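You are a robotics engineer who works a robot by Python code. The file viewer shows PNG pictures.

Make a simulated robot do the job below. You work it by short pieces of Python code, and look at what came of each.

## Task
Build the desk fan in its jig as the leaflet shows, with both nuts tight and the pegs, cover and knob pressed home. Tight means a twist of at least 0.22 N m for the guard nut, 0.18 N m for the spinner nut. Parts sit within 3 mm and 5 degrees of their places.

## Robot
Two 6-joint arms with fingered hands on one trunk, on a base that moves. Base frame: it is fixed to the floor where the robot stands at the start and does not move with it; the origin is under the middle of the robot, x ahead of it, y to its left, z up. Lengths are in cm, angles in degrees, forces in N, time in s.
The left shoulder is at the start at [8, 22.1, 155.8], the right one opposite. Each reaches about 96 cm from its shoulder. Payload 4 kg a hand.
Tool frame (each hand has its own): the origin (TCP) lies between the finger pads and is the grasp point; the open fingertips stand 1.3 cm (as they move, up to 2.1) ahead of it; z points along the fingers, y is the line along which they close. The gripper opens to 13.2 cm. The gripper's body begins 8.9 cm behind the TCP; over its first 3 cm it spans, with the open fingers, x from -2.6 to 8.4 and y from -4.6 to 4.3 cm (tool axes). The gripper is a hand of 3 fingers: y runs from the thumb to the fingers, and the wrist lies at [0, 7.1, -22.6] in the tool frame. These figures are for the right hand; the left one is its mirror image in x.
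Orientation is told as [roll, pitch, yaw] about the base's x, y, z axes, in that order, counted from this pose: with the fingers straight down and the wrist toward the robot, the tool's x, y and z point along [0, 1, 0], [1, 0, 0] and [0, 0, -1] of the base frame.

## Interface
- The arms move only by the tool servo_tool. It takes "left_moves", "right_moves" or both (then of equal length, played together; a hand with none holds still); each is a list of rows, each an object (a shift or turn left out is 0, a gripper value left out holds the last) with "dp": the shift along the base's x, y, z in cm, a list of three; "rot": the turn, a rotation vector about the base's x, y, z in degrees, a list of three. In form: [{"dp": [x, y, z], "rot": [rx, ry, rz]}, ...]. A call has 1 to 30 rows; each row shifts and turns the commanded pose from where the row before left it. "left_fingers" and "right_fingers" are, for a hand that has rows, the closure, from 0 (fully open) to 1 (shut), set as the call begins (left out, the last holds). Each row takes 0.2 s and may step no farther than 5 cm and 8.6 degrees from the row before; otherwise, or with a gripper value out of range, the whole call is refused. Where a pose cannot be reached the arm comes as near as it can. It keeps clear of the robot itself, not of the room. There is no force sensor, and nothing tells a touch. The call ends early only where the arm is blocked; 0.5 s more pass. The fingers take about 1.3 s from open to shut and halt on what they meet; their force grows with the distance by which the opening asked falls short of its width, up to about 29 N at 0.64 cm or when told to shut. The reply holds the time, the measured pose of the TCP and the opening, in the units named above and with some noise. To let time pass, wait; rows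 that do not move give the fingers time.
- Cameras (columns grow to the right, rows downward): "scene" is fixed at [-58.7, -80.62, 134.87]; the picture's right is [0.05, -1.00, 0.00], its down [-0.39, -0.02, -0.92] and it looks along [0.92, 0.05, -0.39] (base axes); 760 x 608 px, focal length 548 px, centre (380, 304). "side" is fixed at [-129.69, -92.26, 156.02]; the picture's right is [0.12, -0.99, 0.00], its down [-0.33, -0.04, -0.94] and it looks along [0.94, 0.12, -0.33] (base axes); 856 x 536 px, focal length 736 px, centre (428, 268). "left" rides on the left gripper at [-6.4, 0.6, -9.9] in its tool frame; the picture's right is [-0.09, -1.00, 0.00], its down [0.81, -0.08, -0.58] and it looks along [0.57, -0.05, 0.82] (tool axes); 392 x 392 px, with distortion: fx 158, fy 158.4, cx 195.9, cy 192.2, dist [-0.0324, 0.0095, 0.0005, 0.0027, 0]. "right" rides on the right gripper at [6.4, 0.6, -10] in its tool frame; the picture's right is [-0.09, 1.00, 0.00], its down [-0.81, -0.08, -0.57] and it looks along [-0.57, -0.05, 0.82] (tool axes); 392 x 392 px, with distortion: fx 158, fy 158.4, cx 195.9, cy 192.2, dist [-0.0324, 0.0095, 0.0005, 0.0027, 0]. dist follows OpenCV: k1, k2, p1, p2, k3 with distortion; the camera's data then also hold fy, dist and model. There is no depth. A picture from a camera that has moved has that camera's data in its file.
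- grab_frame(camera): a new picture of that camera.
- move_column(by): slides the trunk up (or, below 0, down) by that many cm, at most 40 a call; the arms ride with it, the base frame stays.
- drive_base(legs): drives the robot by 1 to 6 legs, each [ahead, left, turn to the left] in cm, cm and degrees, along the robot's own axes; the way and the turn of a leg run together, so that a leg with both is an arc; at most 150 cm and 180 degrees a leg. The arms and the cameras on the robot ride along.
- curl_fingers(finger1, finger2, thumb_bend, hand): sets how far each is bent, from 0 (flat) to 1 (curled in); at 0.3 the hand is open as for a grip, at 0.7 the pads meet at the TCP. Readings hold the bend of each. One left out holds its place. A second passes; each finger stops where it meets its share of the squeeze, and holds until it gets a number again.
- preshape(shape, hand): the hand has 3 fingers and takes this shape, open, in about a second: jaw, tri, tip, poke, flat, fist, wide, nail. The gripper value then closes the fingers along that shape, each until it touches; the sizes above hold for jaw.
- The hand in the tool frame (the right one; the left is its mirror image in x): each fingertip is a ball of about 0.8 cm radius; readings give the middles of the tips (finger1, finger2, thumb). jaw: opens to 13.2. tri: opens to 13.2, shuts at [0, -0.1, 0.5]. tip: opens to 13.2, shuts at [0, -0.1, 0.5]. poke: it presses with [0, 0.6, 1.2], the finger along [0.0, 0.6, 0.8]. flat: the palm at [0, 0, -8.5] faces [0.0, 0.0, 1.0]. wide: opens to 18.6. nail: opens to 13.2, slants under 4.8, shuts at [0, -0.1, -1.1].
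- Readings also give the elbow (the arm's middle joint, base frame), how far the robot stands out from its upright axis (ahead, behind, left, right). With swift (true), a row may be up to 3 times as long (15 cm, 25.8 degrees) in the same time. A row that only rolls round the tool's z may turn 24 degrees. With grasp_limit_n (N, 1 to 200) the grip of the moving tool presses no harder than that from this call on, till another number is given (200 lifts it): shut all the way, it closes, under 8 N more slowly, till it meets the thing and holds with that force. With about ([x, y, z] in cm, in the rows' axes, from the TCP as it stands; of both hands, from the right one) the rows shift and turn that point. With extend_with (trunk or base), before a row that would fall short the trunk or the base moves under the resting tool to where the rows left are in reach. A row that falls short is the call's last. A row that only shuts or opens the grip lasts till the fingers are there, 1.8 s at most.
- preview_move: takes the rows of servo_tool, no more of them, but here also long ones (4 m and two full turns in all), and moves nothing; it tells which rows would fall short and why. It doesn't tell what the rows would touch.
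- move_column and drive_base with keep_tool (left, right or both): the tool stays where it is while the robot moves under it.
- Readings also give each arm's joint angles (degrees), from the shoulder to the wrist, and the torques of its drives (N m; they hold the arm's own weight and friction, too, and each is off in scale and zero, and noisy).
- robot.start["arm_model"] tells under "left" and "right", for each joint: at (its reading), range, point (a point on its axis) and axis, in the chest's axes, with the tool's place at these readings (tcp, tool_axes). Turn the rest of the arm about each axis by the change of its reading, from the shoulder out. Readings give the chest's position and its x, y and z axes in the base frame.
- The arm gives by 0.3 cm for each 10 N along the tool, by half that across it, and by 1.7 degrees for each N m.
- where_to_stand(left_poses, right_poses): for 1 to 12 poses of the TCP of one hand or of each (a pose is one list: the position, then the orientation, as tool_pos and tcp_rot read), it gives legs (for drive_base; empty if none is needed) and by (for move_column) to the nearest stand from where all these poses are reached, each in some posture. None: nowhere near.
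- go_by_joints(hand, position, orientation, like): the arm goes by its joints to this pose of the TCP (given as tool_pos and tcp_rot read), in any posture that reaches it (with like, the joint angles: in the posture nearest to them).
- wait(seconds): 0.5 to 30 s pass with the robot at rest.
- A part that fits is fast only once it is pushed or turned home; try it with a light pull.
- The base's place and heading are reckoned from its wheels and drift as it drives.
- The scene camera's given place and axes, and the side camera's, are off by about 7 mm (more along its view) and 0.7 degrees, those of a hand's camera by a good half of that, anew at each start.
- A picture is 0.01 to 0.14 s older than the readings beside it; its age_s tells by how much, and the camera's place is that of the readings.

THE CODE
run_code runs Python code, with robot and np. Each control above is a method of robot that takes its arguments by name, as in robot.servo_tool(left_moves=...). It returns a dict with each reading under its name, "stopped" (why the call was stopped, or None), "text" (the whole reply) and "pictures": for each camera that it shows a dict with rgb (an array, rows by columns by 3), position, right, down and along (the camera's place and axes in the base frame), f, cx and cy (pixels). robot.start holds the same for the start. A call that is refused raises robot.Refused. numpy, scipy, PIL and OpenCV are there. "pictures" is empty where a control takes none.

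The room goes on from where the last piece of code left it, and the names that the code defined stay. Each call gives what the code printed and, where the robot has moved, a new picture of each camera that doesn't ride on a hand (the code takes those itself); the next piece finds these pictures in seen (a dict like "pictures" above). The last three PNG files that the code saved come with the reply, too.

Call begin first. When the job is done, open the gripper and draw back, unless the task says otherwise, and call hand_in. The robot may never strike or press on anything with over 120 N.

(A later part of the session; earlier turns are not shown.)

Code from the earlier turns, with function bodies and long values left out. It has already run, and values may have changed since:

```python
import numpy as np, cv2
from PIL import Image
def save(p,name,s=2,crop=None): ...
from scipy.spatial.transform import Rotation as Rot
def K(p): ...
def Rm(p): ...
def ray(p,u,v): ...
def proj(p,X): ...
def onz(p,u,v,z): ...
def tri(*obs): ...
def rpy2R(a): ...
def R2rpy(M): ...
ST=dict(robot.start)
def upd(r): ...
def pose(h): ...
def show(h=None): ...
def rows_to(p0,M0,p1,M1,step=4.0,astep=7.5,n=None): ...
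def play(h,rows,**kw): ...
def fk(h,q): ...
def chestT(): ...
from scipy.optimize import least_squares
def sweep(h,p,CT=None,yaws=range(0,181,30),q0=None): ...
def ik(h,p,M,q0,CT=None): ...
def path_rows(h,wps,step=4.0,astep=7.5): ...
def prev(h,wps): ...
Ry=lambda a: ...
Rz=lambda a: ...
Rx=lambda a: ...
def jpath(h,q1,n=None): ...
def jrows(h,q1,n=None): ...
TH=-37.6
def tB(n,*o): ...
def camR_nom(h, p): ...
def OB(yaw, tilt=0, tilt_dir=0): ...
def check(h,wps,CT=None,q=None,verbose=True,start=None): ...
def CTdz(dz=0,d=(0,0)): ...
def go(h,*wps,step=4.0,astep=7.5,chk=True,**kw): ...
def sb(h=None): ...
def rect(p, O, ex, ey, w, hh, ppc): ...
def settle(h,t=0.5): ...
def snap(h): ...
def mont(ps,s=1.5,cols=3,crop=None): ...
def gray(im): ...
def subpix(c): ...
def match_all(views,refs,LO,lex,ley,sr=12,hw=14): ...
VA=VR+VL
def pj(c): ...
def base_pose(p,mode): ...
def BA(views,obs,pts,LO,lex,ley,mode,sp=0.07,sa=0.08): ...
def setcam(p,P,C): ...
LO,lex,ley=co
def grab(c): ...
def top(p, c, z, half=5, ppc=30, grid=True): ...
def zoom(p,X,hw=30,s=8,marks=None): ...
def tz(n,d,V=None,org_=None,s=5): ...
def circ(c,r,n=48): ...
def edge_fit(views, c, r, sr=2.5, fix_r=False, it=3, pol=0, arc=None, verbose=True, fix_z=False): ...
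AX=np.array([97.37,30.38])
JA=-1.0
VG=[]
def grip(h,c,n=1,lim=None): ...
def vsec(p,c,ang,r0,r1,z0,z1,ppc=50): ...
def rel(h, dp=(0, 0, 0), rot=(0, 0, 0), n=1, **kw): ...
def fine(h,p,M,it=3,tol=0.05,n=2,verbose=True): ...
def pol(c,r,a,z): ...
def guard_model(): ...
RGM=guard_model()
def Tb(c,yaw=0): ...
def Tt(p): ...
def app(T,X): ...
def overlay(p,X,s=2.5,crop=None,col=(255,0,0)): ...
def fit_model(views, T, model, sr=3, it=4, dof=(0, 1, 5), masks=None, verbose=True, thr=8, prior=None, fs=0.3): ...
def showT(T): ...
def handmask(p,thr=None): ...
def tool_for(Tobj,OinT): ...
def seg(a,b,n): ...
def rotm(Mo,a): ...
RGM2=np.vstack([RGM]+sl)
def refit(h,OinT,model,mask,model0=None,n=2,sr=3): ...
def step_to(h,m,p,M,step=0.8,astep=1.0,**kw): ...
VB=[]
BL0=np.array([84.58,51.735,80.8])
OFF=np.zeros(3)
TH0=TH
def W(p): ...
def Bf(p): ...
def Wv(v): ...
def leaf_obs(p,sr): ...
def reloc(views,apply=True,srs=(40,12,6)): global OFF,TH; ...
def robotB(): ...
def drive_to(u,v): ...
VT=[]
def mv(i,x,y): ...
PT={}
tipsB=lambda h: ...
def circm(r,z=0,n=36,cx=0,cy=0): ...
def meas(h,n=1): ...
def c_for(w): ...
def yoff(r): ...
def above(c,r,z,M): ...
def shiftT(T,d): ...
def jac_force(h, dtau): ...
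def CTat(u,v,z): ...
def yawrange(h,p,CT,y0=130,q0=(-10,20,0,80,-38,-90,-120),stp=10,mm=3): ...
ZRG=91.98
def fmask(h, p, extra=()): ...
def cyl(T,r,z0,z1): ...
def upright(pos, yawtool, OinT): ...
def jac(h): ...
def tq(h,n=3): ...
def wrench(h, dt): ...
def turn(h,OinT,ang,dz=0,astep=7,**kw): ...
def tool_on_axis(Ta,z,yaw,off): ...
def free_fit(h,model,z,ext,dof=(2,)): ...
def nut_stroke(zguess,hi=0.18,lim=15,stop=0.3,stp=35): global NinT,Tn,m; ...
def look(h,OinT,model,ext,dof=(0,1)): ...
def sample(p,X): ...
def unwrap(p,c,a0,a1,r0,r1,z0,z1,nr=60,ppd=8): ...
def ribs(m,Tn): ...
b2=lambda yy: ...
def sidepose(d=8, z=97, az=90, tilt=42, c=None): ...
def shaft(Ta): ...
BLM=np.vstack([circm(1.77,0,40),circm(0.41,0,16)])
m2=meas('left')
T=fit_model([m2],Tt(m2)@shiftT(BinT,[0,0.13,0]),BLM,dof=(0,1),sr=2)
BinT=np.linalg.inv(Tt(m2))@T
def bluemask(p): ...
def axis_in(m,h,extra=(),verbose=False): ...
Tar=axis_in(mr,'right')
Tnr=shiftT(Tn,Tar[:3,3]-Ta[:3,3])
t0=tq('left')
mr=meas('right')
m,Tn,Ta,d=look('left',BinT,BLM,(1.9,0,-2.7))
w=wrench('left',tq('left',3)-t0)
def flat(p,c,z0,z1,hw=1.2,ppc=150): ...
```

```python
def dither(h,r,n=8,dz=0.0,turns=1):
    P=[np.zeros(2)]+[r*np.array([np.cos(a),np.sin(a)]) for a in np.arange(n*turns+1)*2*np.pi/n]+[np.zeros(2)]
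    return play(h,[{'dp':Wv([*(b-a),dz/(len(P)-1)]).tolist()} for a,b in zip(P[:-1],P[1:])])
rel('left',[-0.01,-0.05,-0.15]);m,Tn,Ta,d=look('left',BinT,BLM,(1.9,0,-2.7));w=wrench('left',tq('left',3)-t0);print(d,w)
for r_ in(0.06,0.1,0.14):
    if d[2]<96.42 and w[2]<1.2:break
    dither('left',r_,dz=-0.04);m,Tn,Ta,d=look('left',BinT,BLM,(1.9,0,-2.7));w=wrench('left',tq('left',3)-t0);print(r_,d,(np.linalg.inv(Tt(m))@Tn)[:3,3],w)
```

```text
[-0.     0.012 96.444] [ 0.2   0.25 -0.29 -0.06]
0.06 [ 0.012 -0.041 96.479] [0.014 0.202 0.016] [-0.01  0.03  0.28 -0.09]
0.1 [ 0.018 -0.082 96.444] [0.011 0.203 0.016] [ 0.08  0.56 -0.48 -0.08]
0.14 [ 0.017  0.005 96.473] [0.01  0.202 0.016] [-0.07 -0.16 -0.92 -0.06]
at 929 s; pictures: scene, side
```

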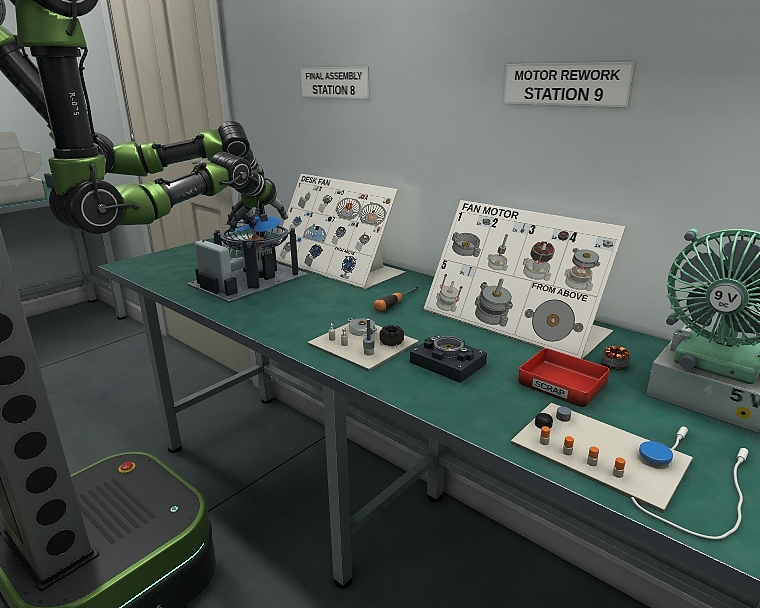

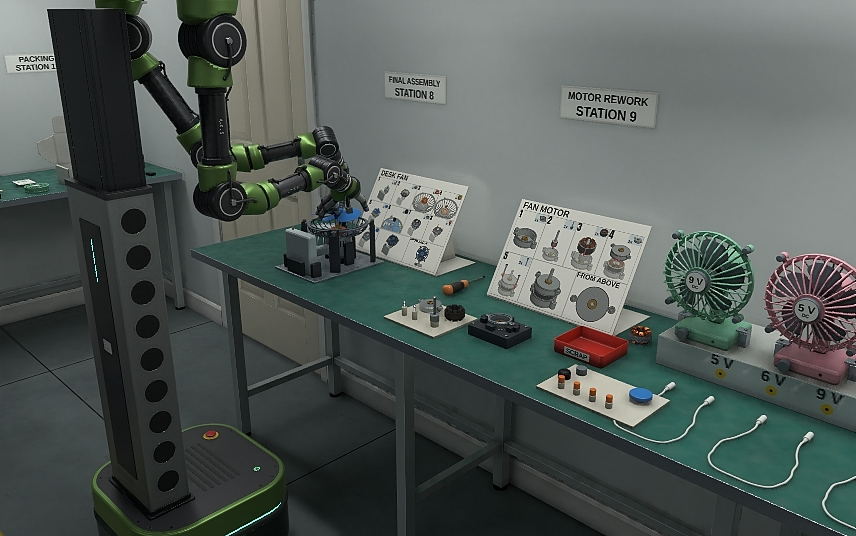

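```python
for i in range(16):
    e=np.array([0.01,-0.01])-d[:2]
    rel('left',[*(0.5*e*(np.abs(e)>0.03)),-0.15 if (i<3 or d[2]<94.4) else -0.35])
    m,Tn,Ta,d=look('left',BinT,BLM,(1.9,0,-2.7));w=wrench('left',tq('left',2)-t0);print(d,(np.linalg.inv(Tt(m))@Tn)[:3,3],w)
    if w[2]>2.5:break
mr=meas('right')
Image.fromarray(np.hstack([zoom(m,m['tp'],50,8),zoom(mr,Tn[:3,3]-[0,0,2],50,8)[::-1,::-1]])).save('a.png')
```

```text
[-0.018  0.022 96.305] [0.011 0.2   0.016] [ 0.28 -0.16 -0.33 -0.06]
[ 0.004 -0.02  96.138] [0.017 0.198 0.016] [ 0.13  0.03 -0.07  0.04]
[ 0.02  -0.016 96.045] [0.015 0.197 0.016] [ 0.02  0.17  0.23 -0.1 ]
[-0.008  0.016 95.598] [0.006 0.2   0.016] [ 0.36  0.3  -0.67 -0.03]
[-0.039 -0.038 95.296] [0.007 0.192 0.016] [ 0.1   0.11 -0.07 -0.03]
[ 0.044  0.022 94.943] [-0.014  0.141  0.015] [ 0.17  0.29 -0.4  -0.06]
[ 0.007 -0.052 94.6  ] [0.013 0.185 0.016] [ 0.56  0.79 -0.94 -0.04]
[ 0.018  0.018 94.243] [0.005 0.182 0.016] [ 0.57  0.04 -0.89 -0.05]
[ 0.027  0.018 94.068] [0.005 0.193 0.016] [-0.31  0.07 -0.51 -0.03]
[-0.01  -0.031 93.97 ] [0.009 0.197 0.016] [ 0.51  0.28 -0.98 -0.02]
[ 0.019 -0.068 93.889] [0.035 0.217 0.016] [ 0.14 -0.28  1.93 -0.  ]
[-0.003 -0.056 93.847] [0.054 0.238 0.016] [-0.04 -0.81  4.3  -0.04]
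at 955 s; pictures: scene, side, a.png
```

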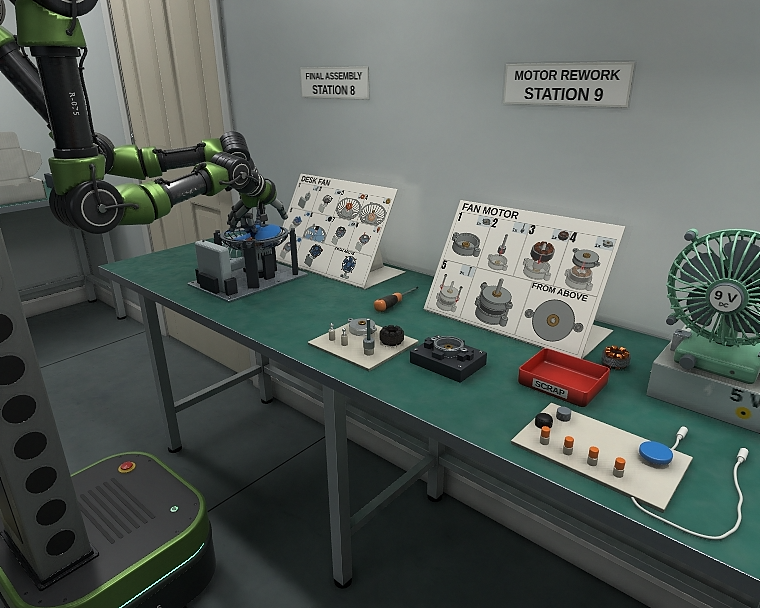

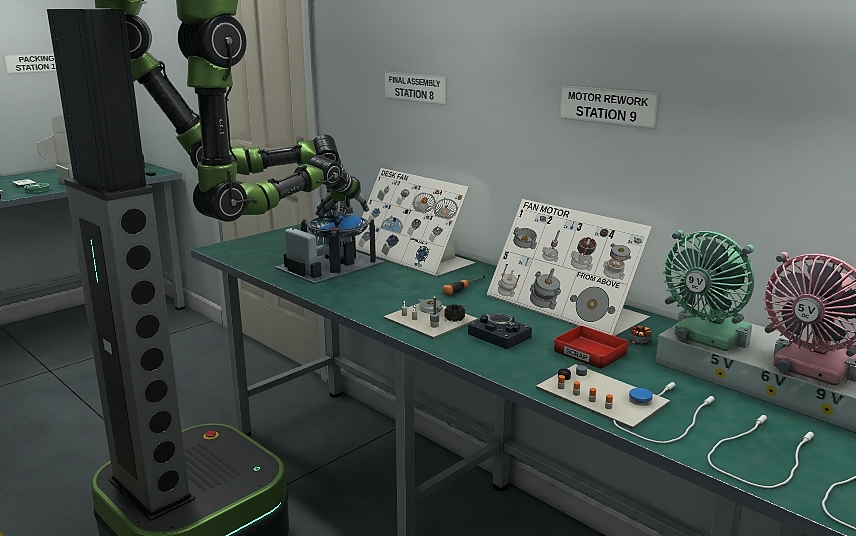

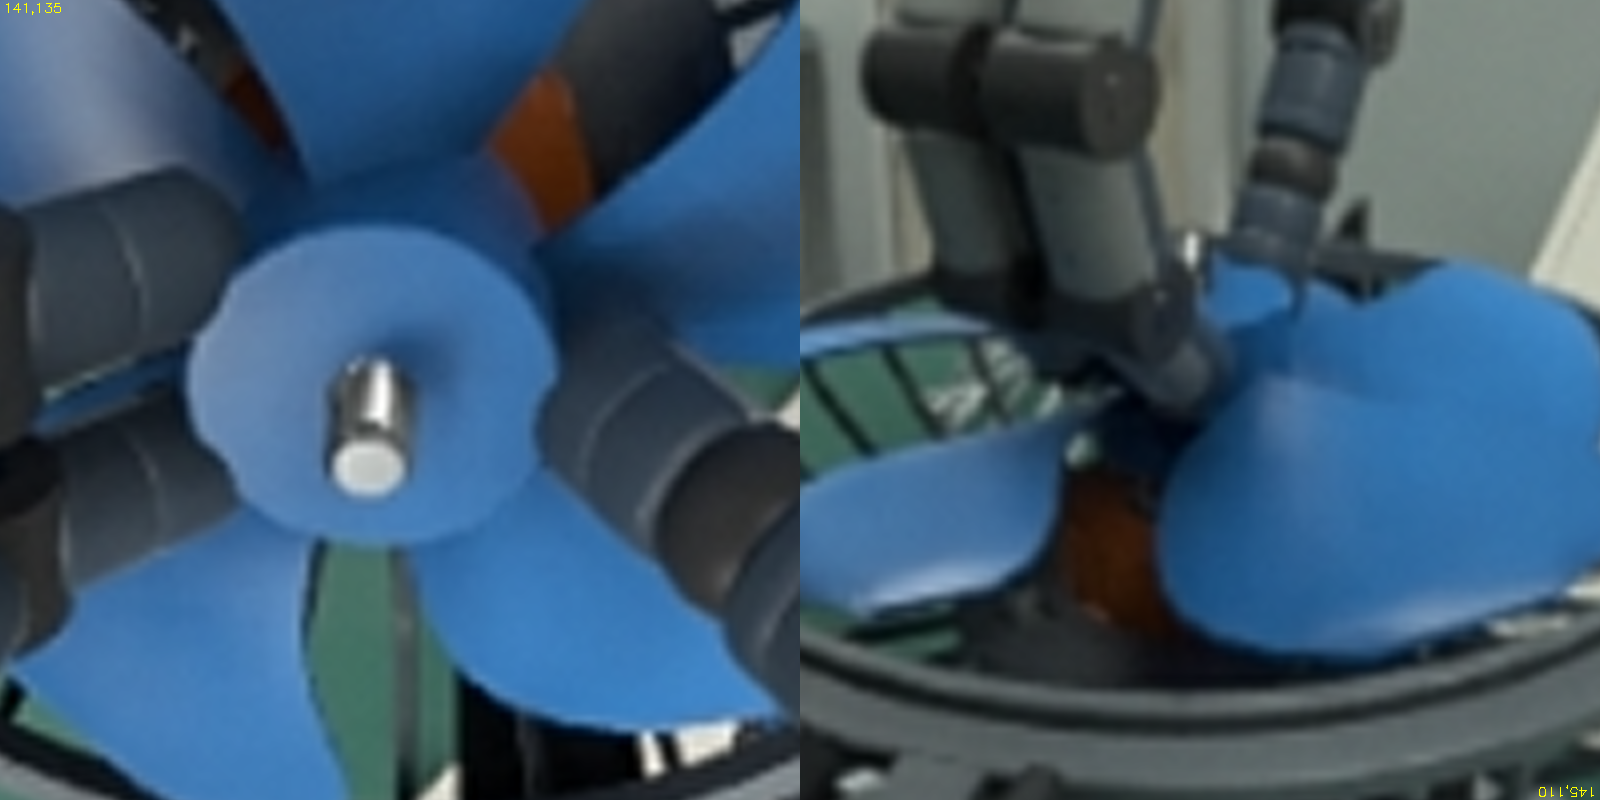

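```python
rel('left',[0,0,0.22])
def leafview(p,a,b,w,h,ppc,old=True):
    return rect(p,LO+lex*a+ley*b,lex,ley,w,h,ppc)
ims=[leafview(p,29.8,21.3,7.5,8.5,90) for p in(VA[0],VA[9])]
m=meas('left');Ta=axis_in(m,'left')
tv=top(m,AX,92.6,13.7,675/27.4)
Image.fromarray(np.hstack([ims[0][:675,:675],ims[1][:675,:675],tv[:675,:675]])).save('a.png')
```

```text
at 956 s; pictures: scene, side
```

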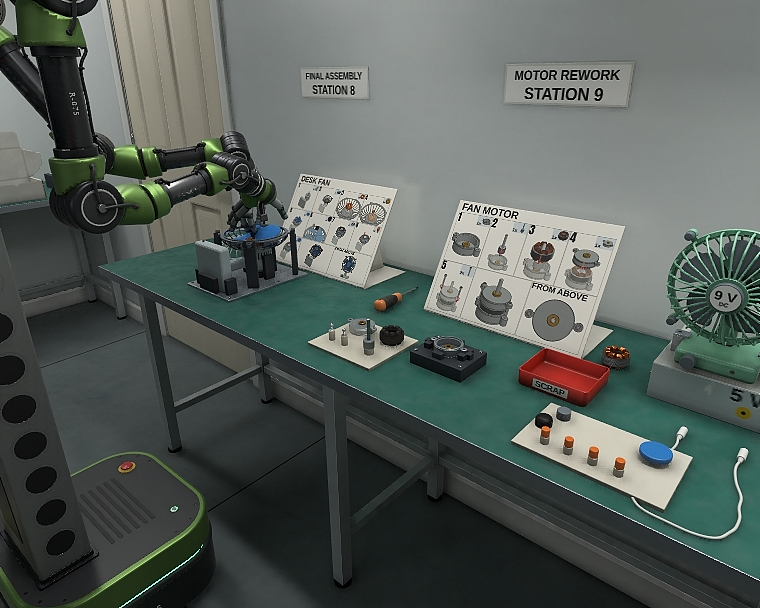

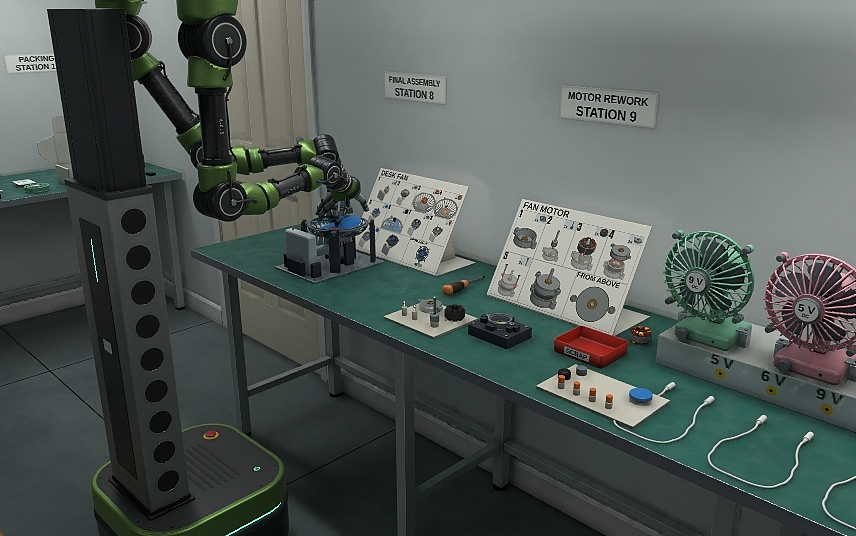

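View /workdir/runs/start0/a.png

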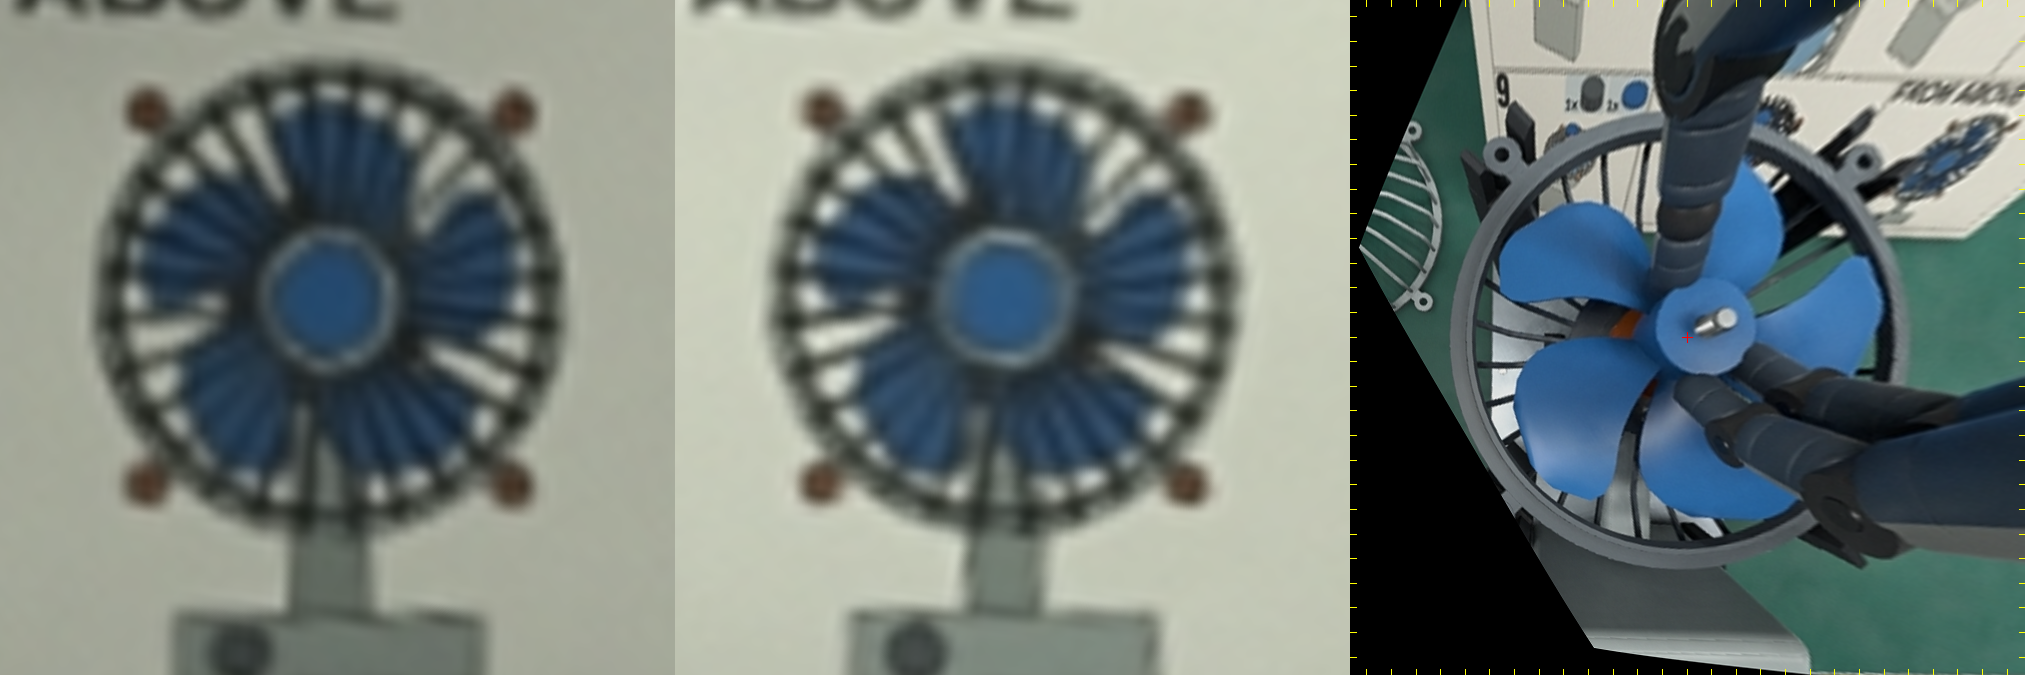

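```python
def phase5(im,cx,cy,ppc,r0=4.0,r1=7.2):
    f=im.astype(float);b=np.clip((f[...,2]-np.maximum(f[...,0],f[...,1]))/(f.sum(2)+20),0,0.1)
    yy,xx=np.mgrid[:im.shape[0],:im.shape[1]];u=-(yy-cy)/ppc;v=-(xx-cx)/ppc;r=np.hypot(u,v);k=(r>r0)&(r<r1)
    z=(b*np.exp(5j*np.arctan2(v,u)))[k].sum();return np.degrees(np.angle(z))/5
pl0=[phase5(i,c,297,23.6) for i,c in zip(ims,(330,329))];print('leaflet',pl0)
_s=(TH,OFF.copy());TH,OFF=TH0,np.zeros(3)
pb=[phase5(top(p,BL0[:2],79.5,10,30,False),300,300,30) for p in VB[:3]];TH,OFF=_s;print('on table',pb)
yaw_now=R2rpy(Rz(-TH)@pose('left')[1])[2];print(yaw_now)
dl=np.mean(pl0)+JA-(np.mean(pb)+yaw_now+159);print('turn by',dl);BPH=np.mean(pl0)+JA
turn('left',BinT,dl,astep=3);print(wrench('left',tq('left')-t0))
grip('left',c_for(4.4));settle('left');rel('left',[0,0,7],n=6);grip('left',0.2)
mb=meas('left');mr=meas('right');Ta=axis_in(mb,'left');c=showT(Ta)[0]
print('now',phase5(top(mb,c[:2],92.6,10,30,False),300,300,30),BPH)
fit_model([mb,mr],Tb([*AX,93.9]),circm(1.77,0,40),dof=(0,1,2),sr=2)
Image.fromarray(np.hstack([zoom(mb,W([*AX,93]),100,4),zoom(mr,W([*AX,93]),80,5)[::-1,::-1]])).save('b.png')
```

```text
leaflet [np.float64(-8.218403432906808), np.float64(-8.24782278415898)]
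on table [np.float64(-27.29746834411369), np.float64(-26.29003580610284), np.float64(-26.482251502388845)]
-154.9497431237206
turn by 13.40654856605617
[-0.1  -0.47  0.92 -0.06]
now -3.5265264043827242 -9.233113108532894
fit (array([97.5 , 30.34, 93.85]), array([0., 0., 0.])) n 74 med 0.22
at 964 s; pictures: scene, side, b.png
```

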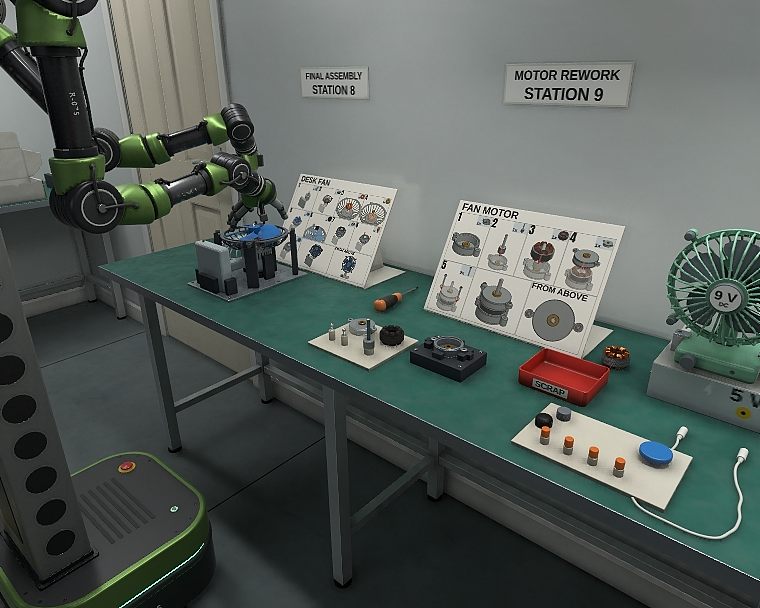

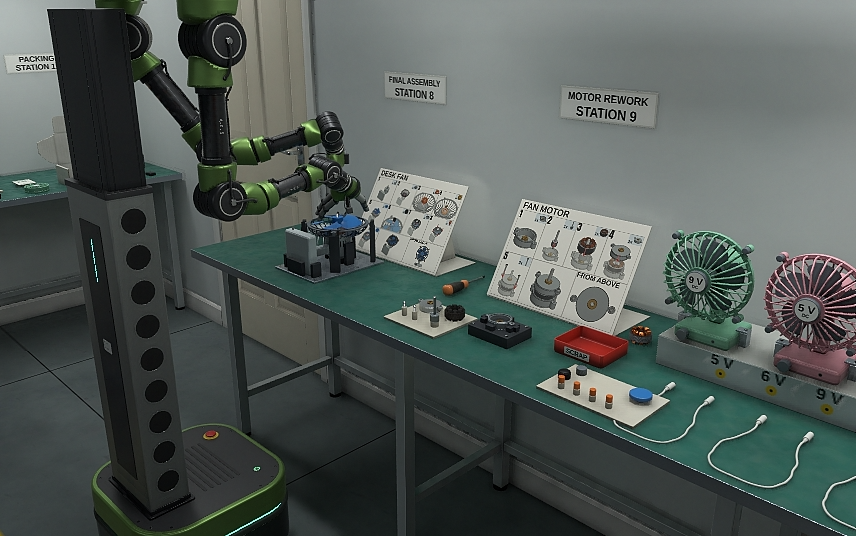

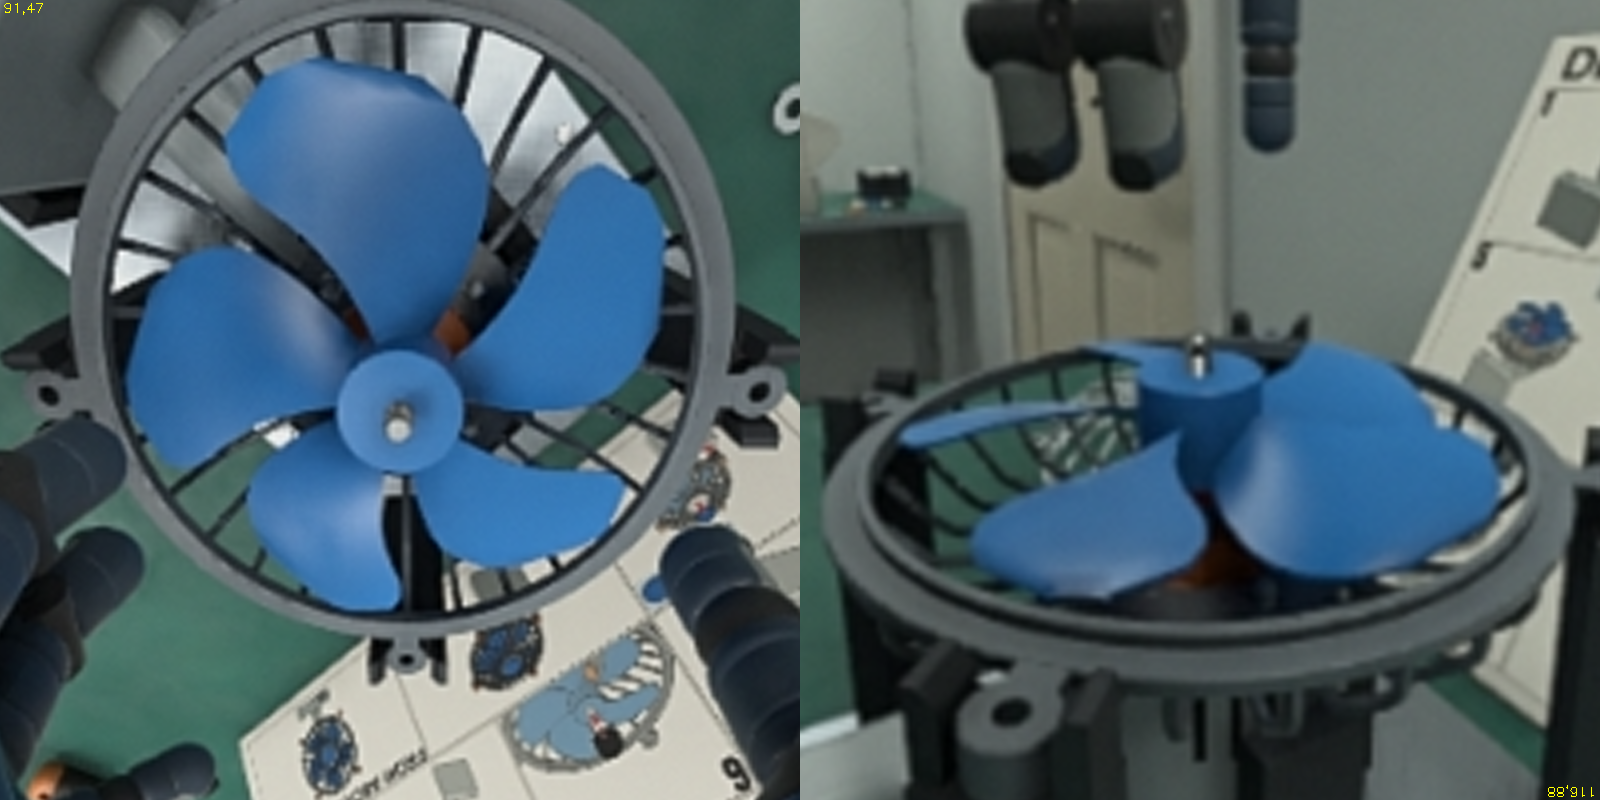

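```python
def travel():
    (u,v),_=robotB();z=max(103,ST['chest position'][2]-46)
    for h,dv,yw in(('left',20,-135),('right',-24,128)):
        p,M=pose(h);b=Bf(p)
        wps=[(W([b[0],b[1],max(b[2],z)]),M)] if b[2]<z-1 else []
        go(h,*wps,(W([u+48,v+dv,z]),OB(yw)),step=3,astep=6)
_s=(TH,OFF.copy());TH,OFF=TH0,np.zeros(3)
TRAYREF=top(VT[0],[80,-80],79.6,13,12,False);TH,OFF=_s
def tray_shift(p):
    im=top(p,[80,-80],79.6,18,12,False)
    t=TRAYREF[60:262,6:-2];s=subpix(cv2.matchTemplate(im,t,cv2.TM_CCOEFF_NORMED))
    d=np.array([-(s[1]-60-60)/12,-(s[0]-6-60)/12,0]);print('tray shift',d,round(s[2],2));return d
go('right',(W([90,16,102]),OB(135,10,60)))
travel();drive_to(34,32);drive_to(34,-66)
upd(robot.move_column(by=-3))
grip('right',0.0)
go('right',(W([84,-80,93]),OB(110)));m=meas('right');DT=tray_shift(m)
c=PT['spin'][:3]+DT
go('right',(W(c+[0.5,-1,6]),OB(130)));m2=meas('right')
go('right',(W(c+[-3,-2,5]),OB(115,25,20)));m3=meas('right')
Image.fromarray(mont([zoom(p,W(c),24,12,np.vstack([circ(c,1.43,24),circ([c[0],c[1],78.85],1.43,24)])) for p in(m,m2,m3)],1,3)).save('a.png')
```

```text
(array([34.245, 32.327]), np.float64(0.1502568762794141))
(array([ 33.535, -65.55 ]), np.float64(-0.2497431237205916))
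tray shift [0.083 1.087 0.   ] 0.92
at 985 s; pictures: scene, side, a.png
```

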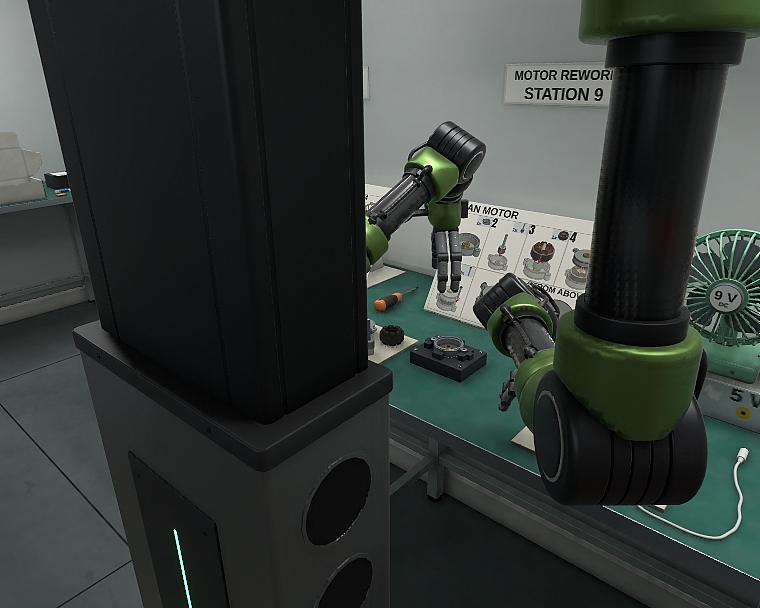

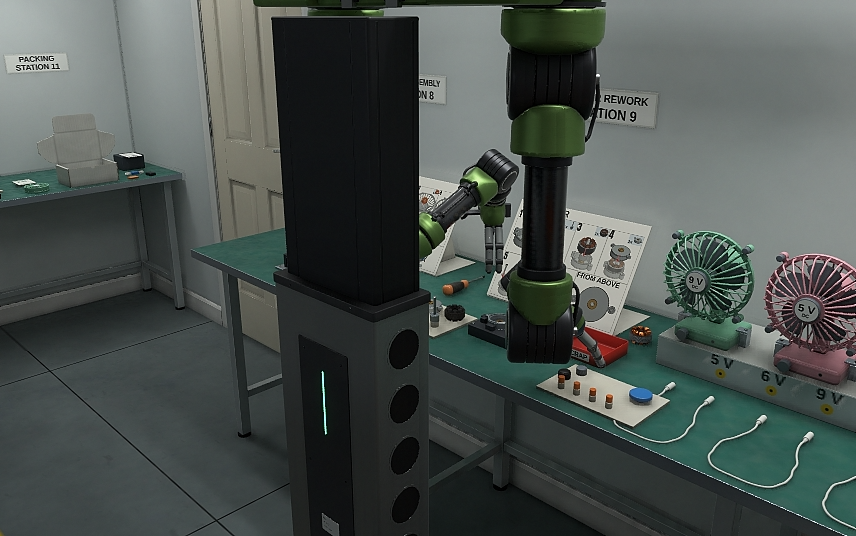

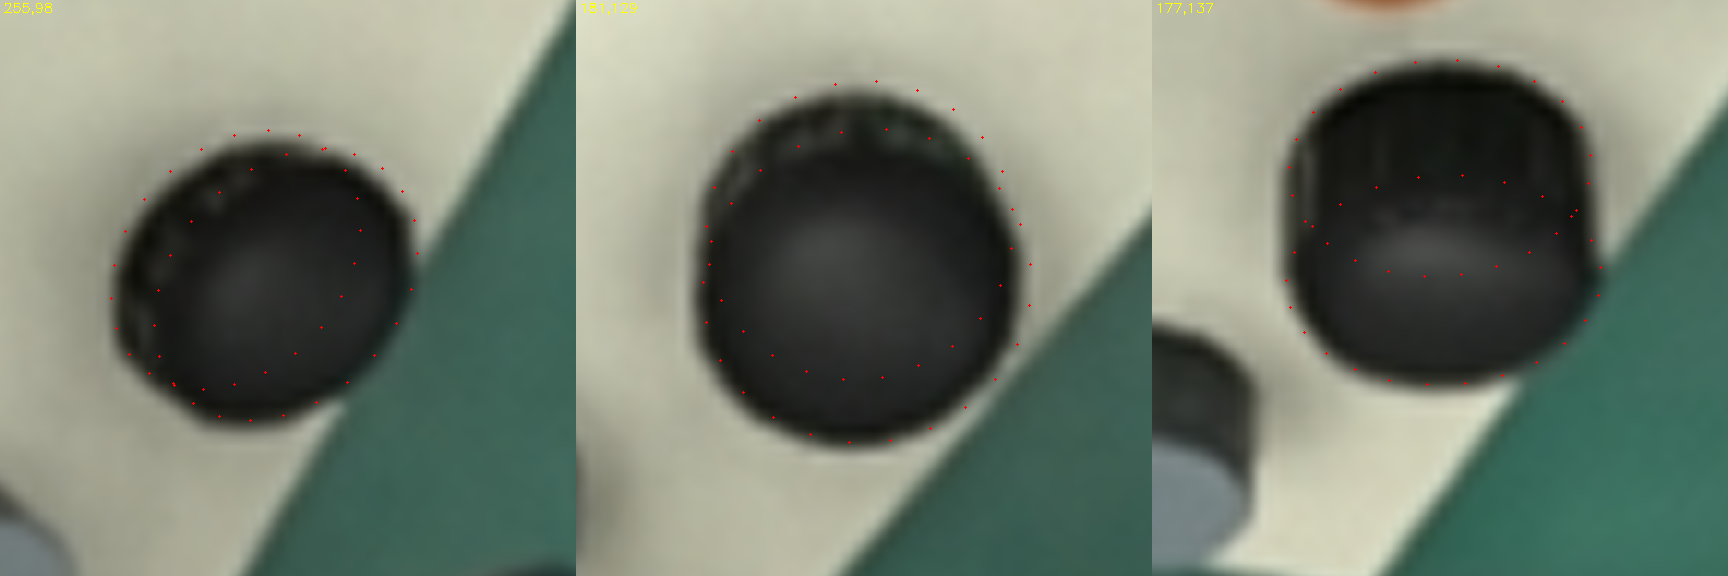

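```python
def sil(p,T,rings,n=72,per=48):
    P=np.vstack([circm(r,z,n)[:,:3] for r,z in rings]);uv=proj(p,app(T,P));h=cv2.convexHull(uv.astype('f4'),returnPoints=False)[:,0]
    A=P[h];B=np.roll(A,-1,0);Ls=np.linalg.norm(np.roll(uv[h],-1,0)-uv[h],axis=1);cs=np.r_[0,np.cumsum(Ls)];out=[]
    for s in (np.arange(per)+0.5)*cs[-1]/per:
        i=np.searchsorted(cs,s)-1;t=(s-cs[i])/Ls[i];d=B[i]-A[i];out.append(np.r_[A[i]+t*d,d/np.linalg.norm(d)])
    return np.array(out)
def edges_for(p,T,model,sr,mask=None,thr=8,chan=None):
    g=cv2.GaussianBlur(p['rgb'].astype('f4') if chan is None else chan(p['rgb'].astype('f4')),(0,0),0.6);H,Wd=g.shape[:2]
    if g.ndim==2:g=np.dstack([g]*3)
    uv=proj(p,app(T,model));tg=proj(p,app(T,model[:,:3]+0.02*model[:,3:6]))-uv;nr=np.c_[tg[:,1],-tg[:,0]];nr/=np.linalg.norm(nr,axis=1)[:,None]+1e-9
    s=np.arange(-sr-0.5,sr+0.51,0.125);S=np.clip(uv[:,None]+s[None,:,None]*nr[:,None],-5,2000)
    I=cv2.remap(g,S[...,0].astype('f4'),S[...,1].astype('f4'),cv2.INTER_CUBIC);d=np.linalg.norm(I[:,8:]-I[:,:-8],axis=2);j=d.argmax(1)
    ok=(d.max(1)>thr)&(j>0)&(j<d.shape[1]-1)&(uv.min(1)>sr+1)&(uv[:,0]<Wd-sr-2)&(uv[:,1]<H-sr-2)
    if mask is not None: ok&=~mask[np.clip(uv[:,1].astype(int),0,H-1),np.clip(uv[:,0].astype(int),0,Wd-1)]
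    return model[ok],(uv+s[4:-4][j][:,None]*nr)[ok],nr[ok]
def fit_sil(views,T,rings,dof=(0,1),sr=3,it=4,masks=None,shape=False,verbose=True,extra=None,chan=None,thr=8):
    dof=list(dof);rings=np.array(rings,float);k_=len(dof)
    def upT(T,y):
        x=np.zeros(6);x[dof]=y[:k_];D=np.eye(4);D[:3,:3]=Rot.from_rotvec(x[3:],degrees=True).as_matrix();D[:3,3]=x[:3];return T@D
    for k in range(it):
        data=[]
        for iv,p in enumerate(views):
            mo=sil(p,T,rings)
            if extra is not None: mo=np.vstack([mo,extra])
            e=edges_for(p,T,mo,sr,masks[iv] if masks is not None else None,thr,chan)
            if len(e[0]):data.append((p,)+e)
        def f(y):
            sc=np.array([1+y[k_],1+y[k_],1+y[k_+1]]) if shape else 1
            return np.concatenate([((proj(p,app(upT(T,y),mo[:,:3]*sc))-e)*n).sum(1) for p,mo,e,n in data]+[y[:k_]*np.array([.3,.3,.3,.03,.03,.03])[dof]])
        s_=least_squares(f,np.zeros(k_+2*shape),loss='cauchy',f_scale=max(0.3,sr/6));T=upT(T,s_.x);sr=max(1.5,sr*0.7)
        if shape: rings=rings*[1+s_.x[k_],1+s_.x[k_+1]]
    if verbose:print('sil',showT(T),rings.round(2).tolist() if shape else '','n',len(s_.fun),'med',np.median(abs(s_.fun)).round(2))
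    return (T,rings) if shape else T
Tsp,SPR=fit_sil([m,m2,m3],Tb([c[0],c[1],78.87]),[(1.4,0),(1.4,1.3),(1.2,1.5)],dof=(0,1,2),shape=True)
c=showT(Tsp)[0]
M=OB(160);grip('right',c_for(3.9))
go('right',(above(c,1.4,83,M),M));m=meas('right');Tsp=fit_sil([m],Tsp,SPR,masks=[fmask('right',m)]);c=showT(Tsp)[0]
step_to('right',m,above(c,1.4,80.9,M),M);t0=tq('right');m=meas('right');Tsp=fit_sil([m],Tsp,SPR);c=showT(Tsp)[0]
step_to('right',m,above(c,1.4,80.27,M),M,step=0.3);print(wrench('right',tq('right')-t0));m0=meas('right');Tsp=fit_sil([m0],Tsp,SPR);sb('right')
PinT=np.linalg.inv(Tt(m0))@Tsp;print(PinT[:3,3])
grip('right',1.0,lim=12);m1=meas('right');print(ST['right_opening'],ST['right_fingertips'],wrench('right',tq('right')-t0))
rel('right',[0,0,3.2],n=4);m2=meas('right');print(ST['right_opening'],ST['right_fingertips'])
Image.fromarray(mont([zoom(m,m['tp'],40,7,app(Tt(m)@PinT,sil(m,Tt(m)@PinT,SPR))) for m in(m0,m1,m2)],1,3)).save('b.png')
```

```text
sil (array([ 79.73, -69.18,  78.79]), array([0., 0., 0.])) [[1.44, 0.0], [1.44, 1.36], [1.23, 1.56]] n 147 med 0.24
sil (array([ 79.67, -69.2 ,  78.79]), array([0., 0., 0.]))  n 46 med 0.18
sil (array([ 79.69, -69.14,  78.79]), array([0., 0., 0.]))  n 50 med 0.17
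[ 0.1   0.21  0.01 -0.05]
sil (array([ 79.64, -69.23,  78.79]), array([0., 0., 0.]))  n 50 med 0.17
right t 996.4 B [ 79.838 -69.172  80.105] rpy [  0.     0.   160.15] open 3.95 q [ -33.8    1.3   83.1  -35.5  -62.7 -116.3]
[0.093 0.165 1.357]
2.25 [[1.19, 1.93, 0.52], [-1.21, 1.69, 0.52], [-0.03, -1.95, 0.31]] [ 0.28  0.03 -0.78 -0.02]
2.12 [[1.19, 1.93, 0.52], [-1.21, 1.69, 0.52], [-0.04, -1.85, 0.42]]
at 1002 s; pictures: scene, side, b.png
```

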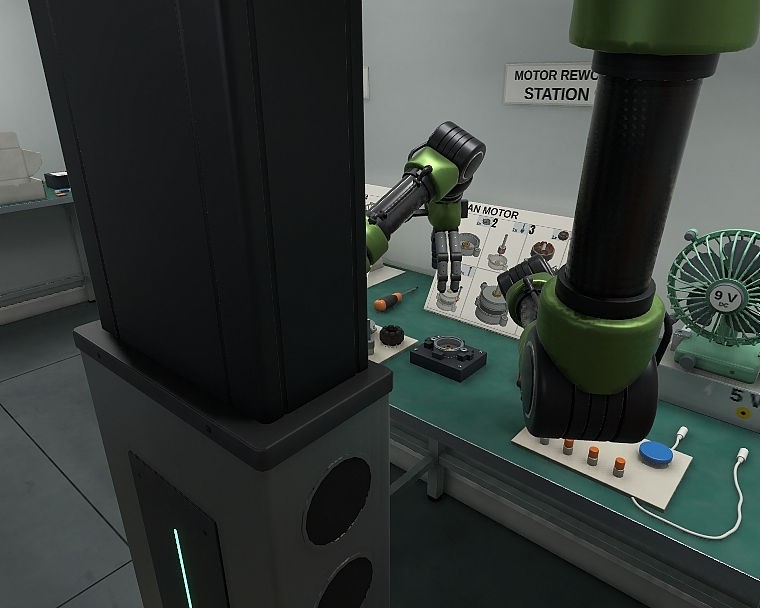

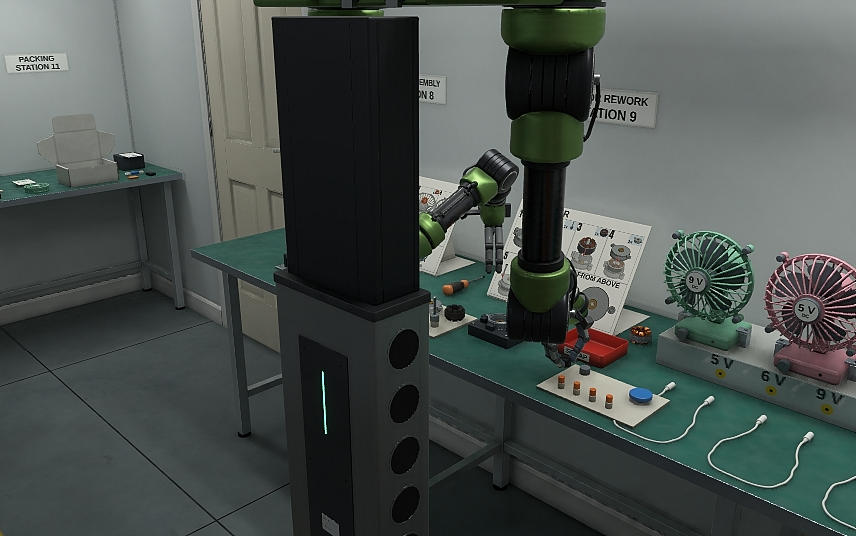

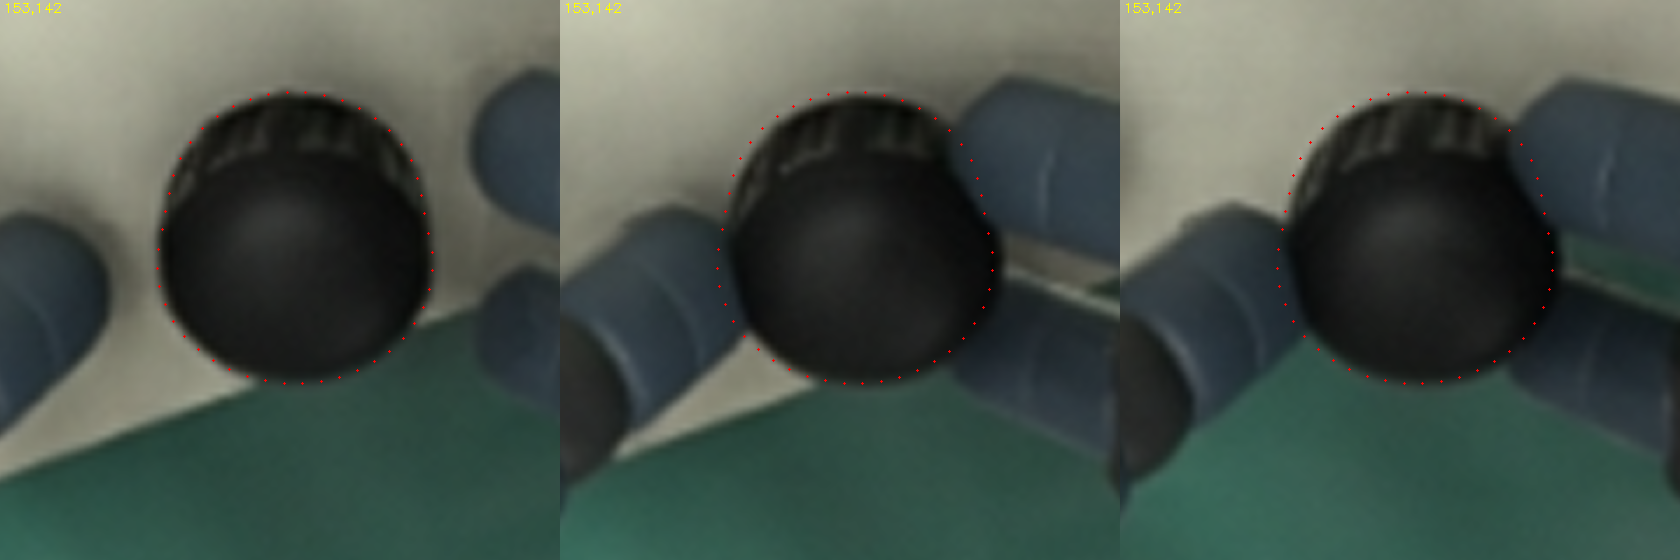

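```python
def ballmask(p,h,r=0.98):
    mk=np.zeros((392,392),np.uint8);T=Tt(p)
    for i,t in enumerate(ST[h+'_fingertips']):
        t=np.array(t);sg=1 if i<2 else -1
        for s in np.linspace(0,2.5,6):
            X=app(T,(t+s*np.array([0,sg*0.75,-0.66]))[None])[0];d=(X-p['position'])@p['along'];u,v=proj(p,X)[0]
            cv2.circle(mk,(int(round(u)),int(round(v))),int(158*r/d)+2,1,-1)
    return mk>0
T=fit_sil([m2],Tt(m2)@shiftT(PinT,[0,0.09,0]),SPR,masks=[ballmask(m2,'right')],sr=2);PinT=np.linalg.inv(Tt(m2))@T;print(PinT[:3,3])
for u in(37,38,39,40): print(u,[yawrange('right',W([*AX,z]),CTat(u,47,158.5),stp=15,mm=2) for z in(95.2,96.3)])
rel('right',[0,0,6],n=3);travel()
upd(robot.move_column(by=158.5-ST['chest position'][2]))
drive_to(34,47);drive_to(38.5,47)
go('right',(W([94,26,106]),OB(125)),step=3);mr=meas('right');reloc([mr])
go('right',(W([96,29,102]),OB(105)),step=3);mr2=meas('right');reloc([mr,mr2]);print(robotB(),ST['chest position'])
print([yawrange('right',W([*AX,z]),chestT(),stp=15,mm=1) for z in(95.2,96.3)])
Ta=axis_in(mr2,'right',verbose=True)
save(overlay(mr2,app(Ta,RGM),2),'a.png',1)
```

```text
sil (array([ 79.5 , -69.14,  82.05]), array([0.34, 0.33, 0.01]))  n 24 med 0.16
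[0.064 0.252 1.357]
37 [[175, 40], [175, -155]]
38 [[175, -155], [175, -155]]
39 [[175, -155], [175, 40]]
40 [[175, 40], [175, 55]]
(array([34.389, 45.976]), np.float64(-0.7497431237205916))
(array([38.3  , 46.873]), np.float64(-0.14974312372059018))
reloc n [67] med 0.04 axis shift [ 0.445 -0.012 -0.059] dTH -0.72
reloc n [67, 81] med 0.2 axis shift [ 0.028 -0.001  0.049] dTH 0.14
(array([37.661, 46.28 ]), np.float64(0.43710667983834384)) [59.0, 12.94, 158.19]
[[175, -155], [175, -155]]
fit (array([97.34, 30.42, 92.04]), array([ 0.  ,  0.  , -1.15])) n 105 med 0.04
at 1020 s; pictures: scene, side, a.png
```

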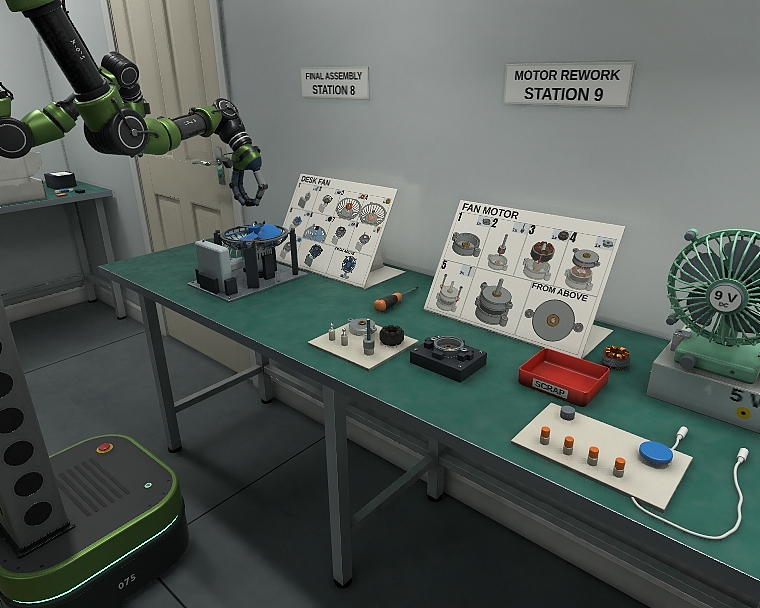

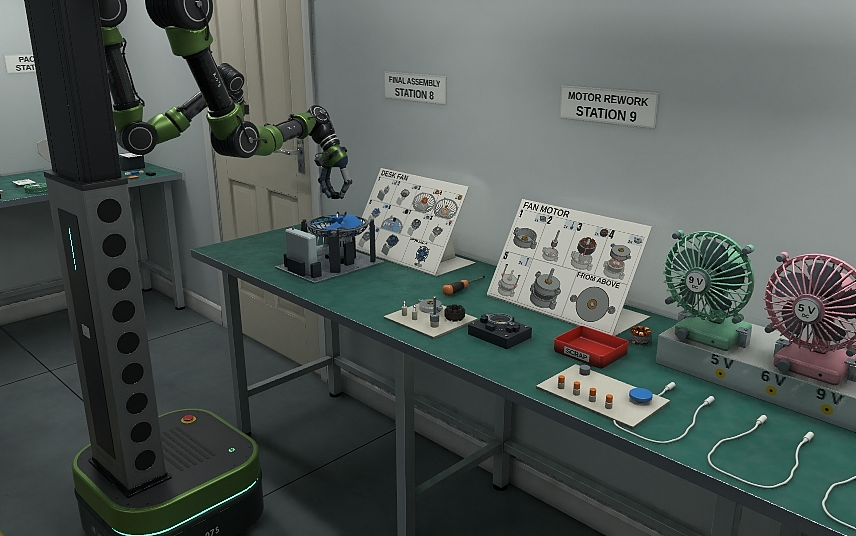

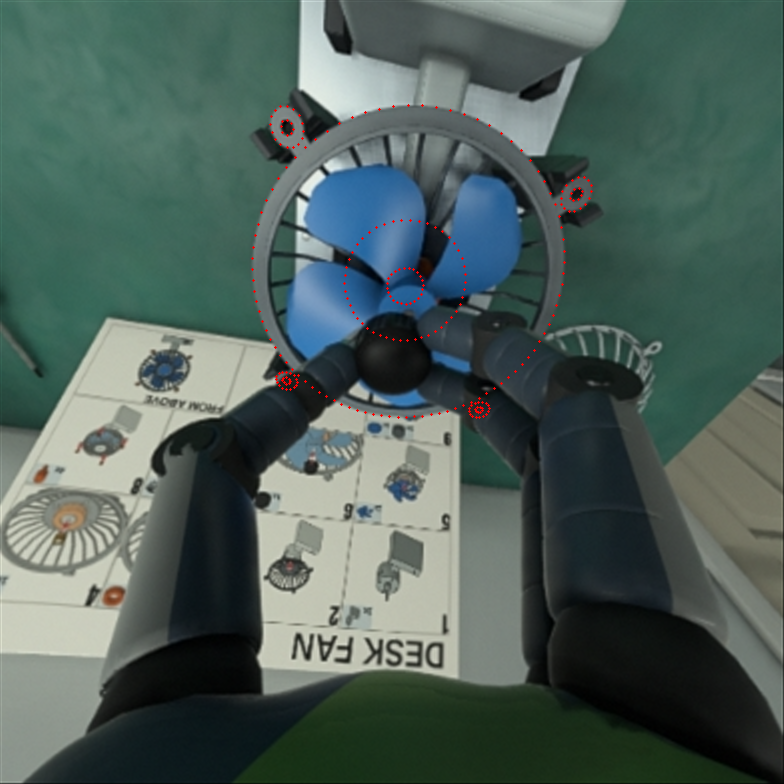

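```python
def looks(h,OinT,rings,refit=True):
    m=meas(h);Tn=Tt(m)@OinT
    if refit:Tn=fit_sil([m],Tn,rings,sr=2,masks=[ballmask(m,h)],verbose=False)
    zs=[z for r,z in rings];Ta=axis_in(m,h,[cyl(Tn,max(r for r,z in rings)+0.1,min(zs),max(zs))])
    d=Rz(-TH)@(Tn[:3,3]-Ta[:3,3])+[0,0,ZRG];return m,Tn,Ta,d
def inT(m,Tn): return (np.linalg.inv(Tt(m))@Tn)
go('right',upright(W([*AX,98]),165,PinT),step=2)
m,Tn,Ta,d=looks('right',PinT,SPR);print(d,inT(m,Tn)[:3,3]);PinT=inT(m,Tn)
step_to('right',m,*upright(Ta[:3,3]+[0,0,95.35-ZRG],165,PinT));t0=tq('right');ims=[]
for i in range(10):
    m,Tn,Ta,d=looks('right',PinT,SPR);w=wrench('right',tq('right',2)-t0);print(d,inT(m,Tn)[:3,3],w);ims.append(zoom(m,m['tp'],40,7))
    if w[2]>2.0:break
    e=np.array([0.0,-0.01])-d[:2]
    rel('right',[*(0.6*e*(np.abs(e)>0.025)),-0.12])
Image.fromarray(np.hstack([ims[0],ims[-1],zoom(robot.grab_frame(camera='scene')['pictures']['scene'],Tn[:3,3],28,10)])).save('b.png')
```

```text
[ 0.153  0.038 97.901] [0.034 0.26  1.357]
[-0.044 -0.026 95.355] [0.031 0.243 1.357] [-0.12 -0.09  0.2   0.02]
[ 0.    -0.091 95.273] [0.029 0.234 1.357] [ 0.27  0.15 -0.45 -0.05]
[-0.023 -0.015 95.136] [0.027 0.241 1.357] [ 0.09 -0.07 -0.1  -0.07]
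[ 0.039  0.018 94.991] [0.03  0.233 1.357] [0.01 0.01 0.09 0.06]
[ 0.014 -0.072 94.937] [0.024 0.226 1.357] [ 0.13  0.53  0.47 -0.02]
[-0.029 -0.042 94.849] [0.023 0.234 1.357] [0.35 0.64 0.5  0.07]
[ 0.003  0.028 94.669] [0.031 0.236 1.357] [-0.3   0.24  0.33  0.01]
[-0.019  0.011 94.526] [0.029 0.239 1.357] [-0.14  1.02  0.07  0.  ]
[-0.001 -0.005 94.46 ] [0.023 0.232 1.357] [-0.69  2.27 -0.98  0.02]
[ 0.025  0.025 94.362] [0.025 0.22  1.357] [0.75 0.39 1.95 0.07]
at 1046 s; pictures: scene, side, b.png
```

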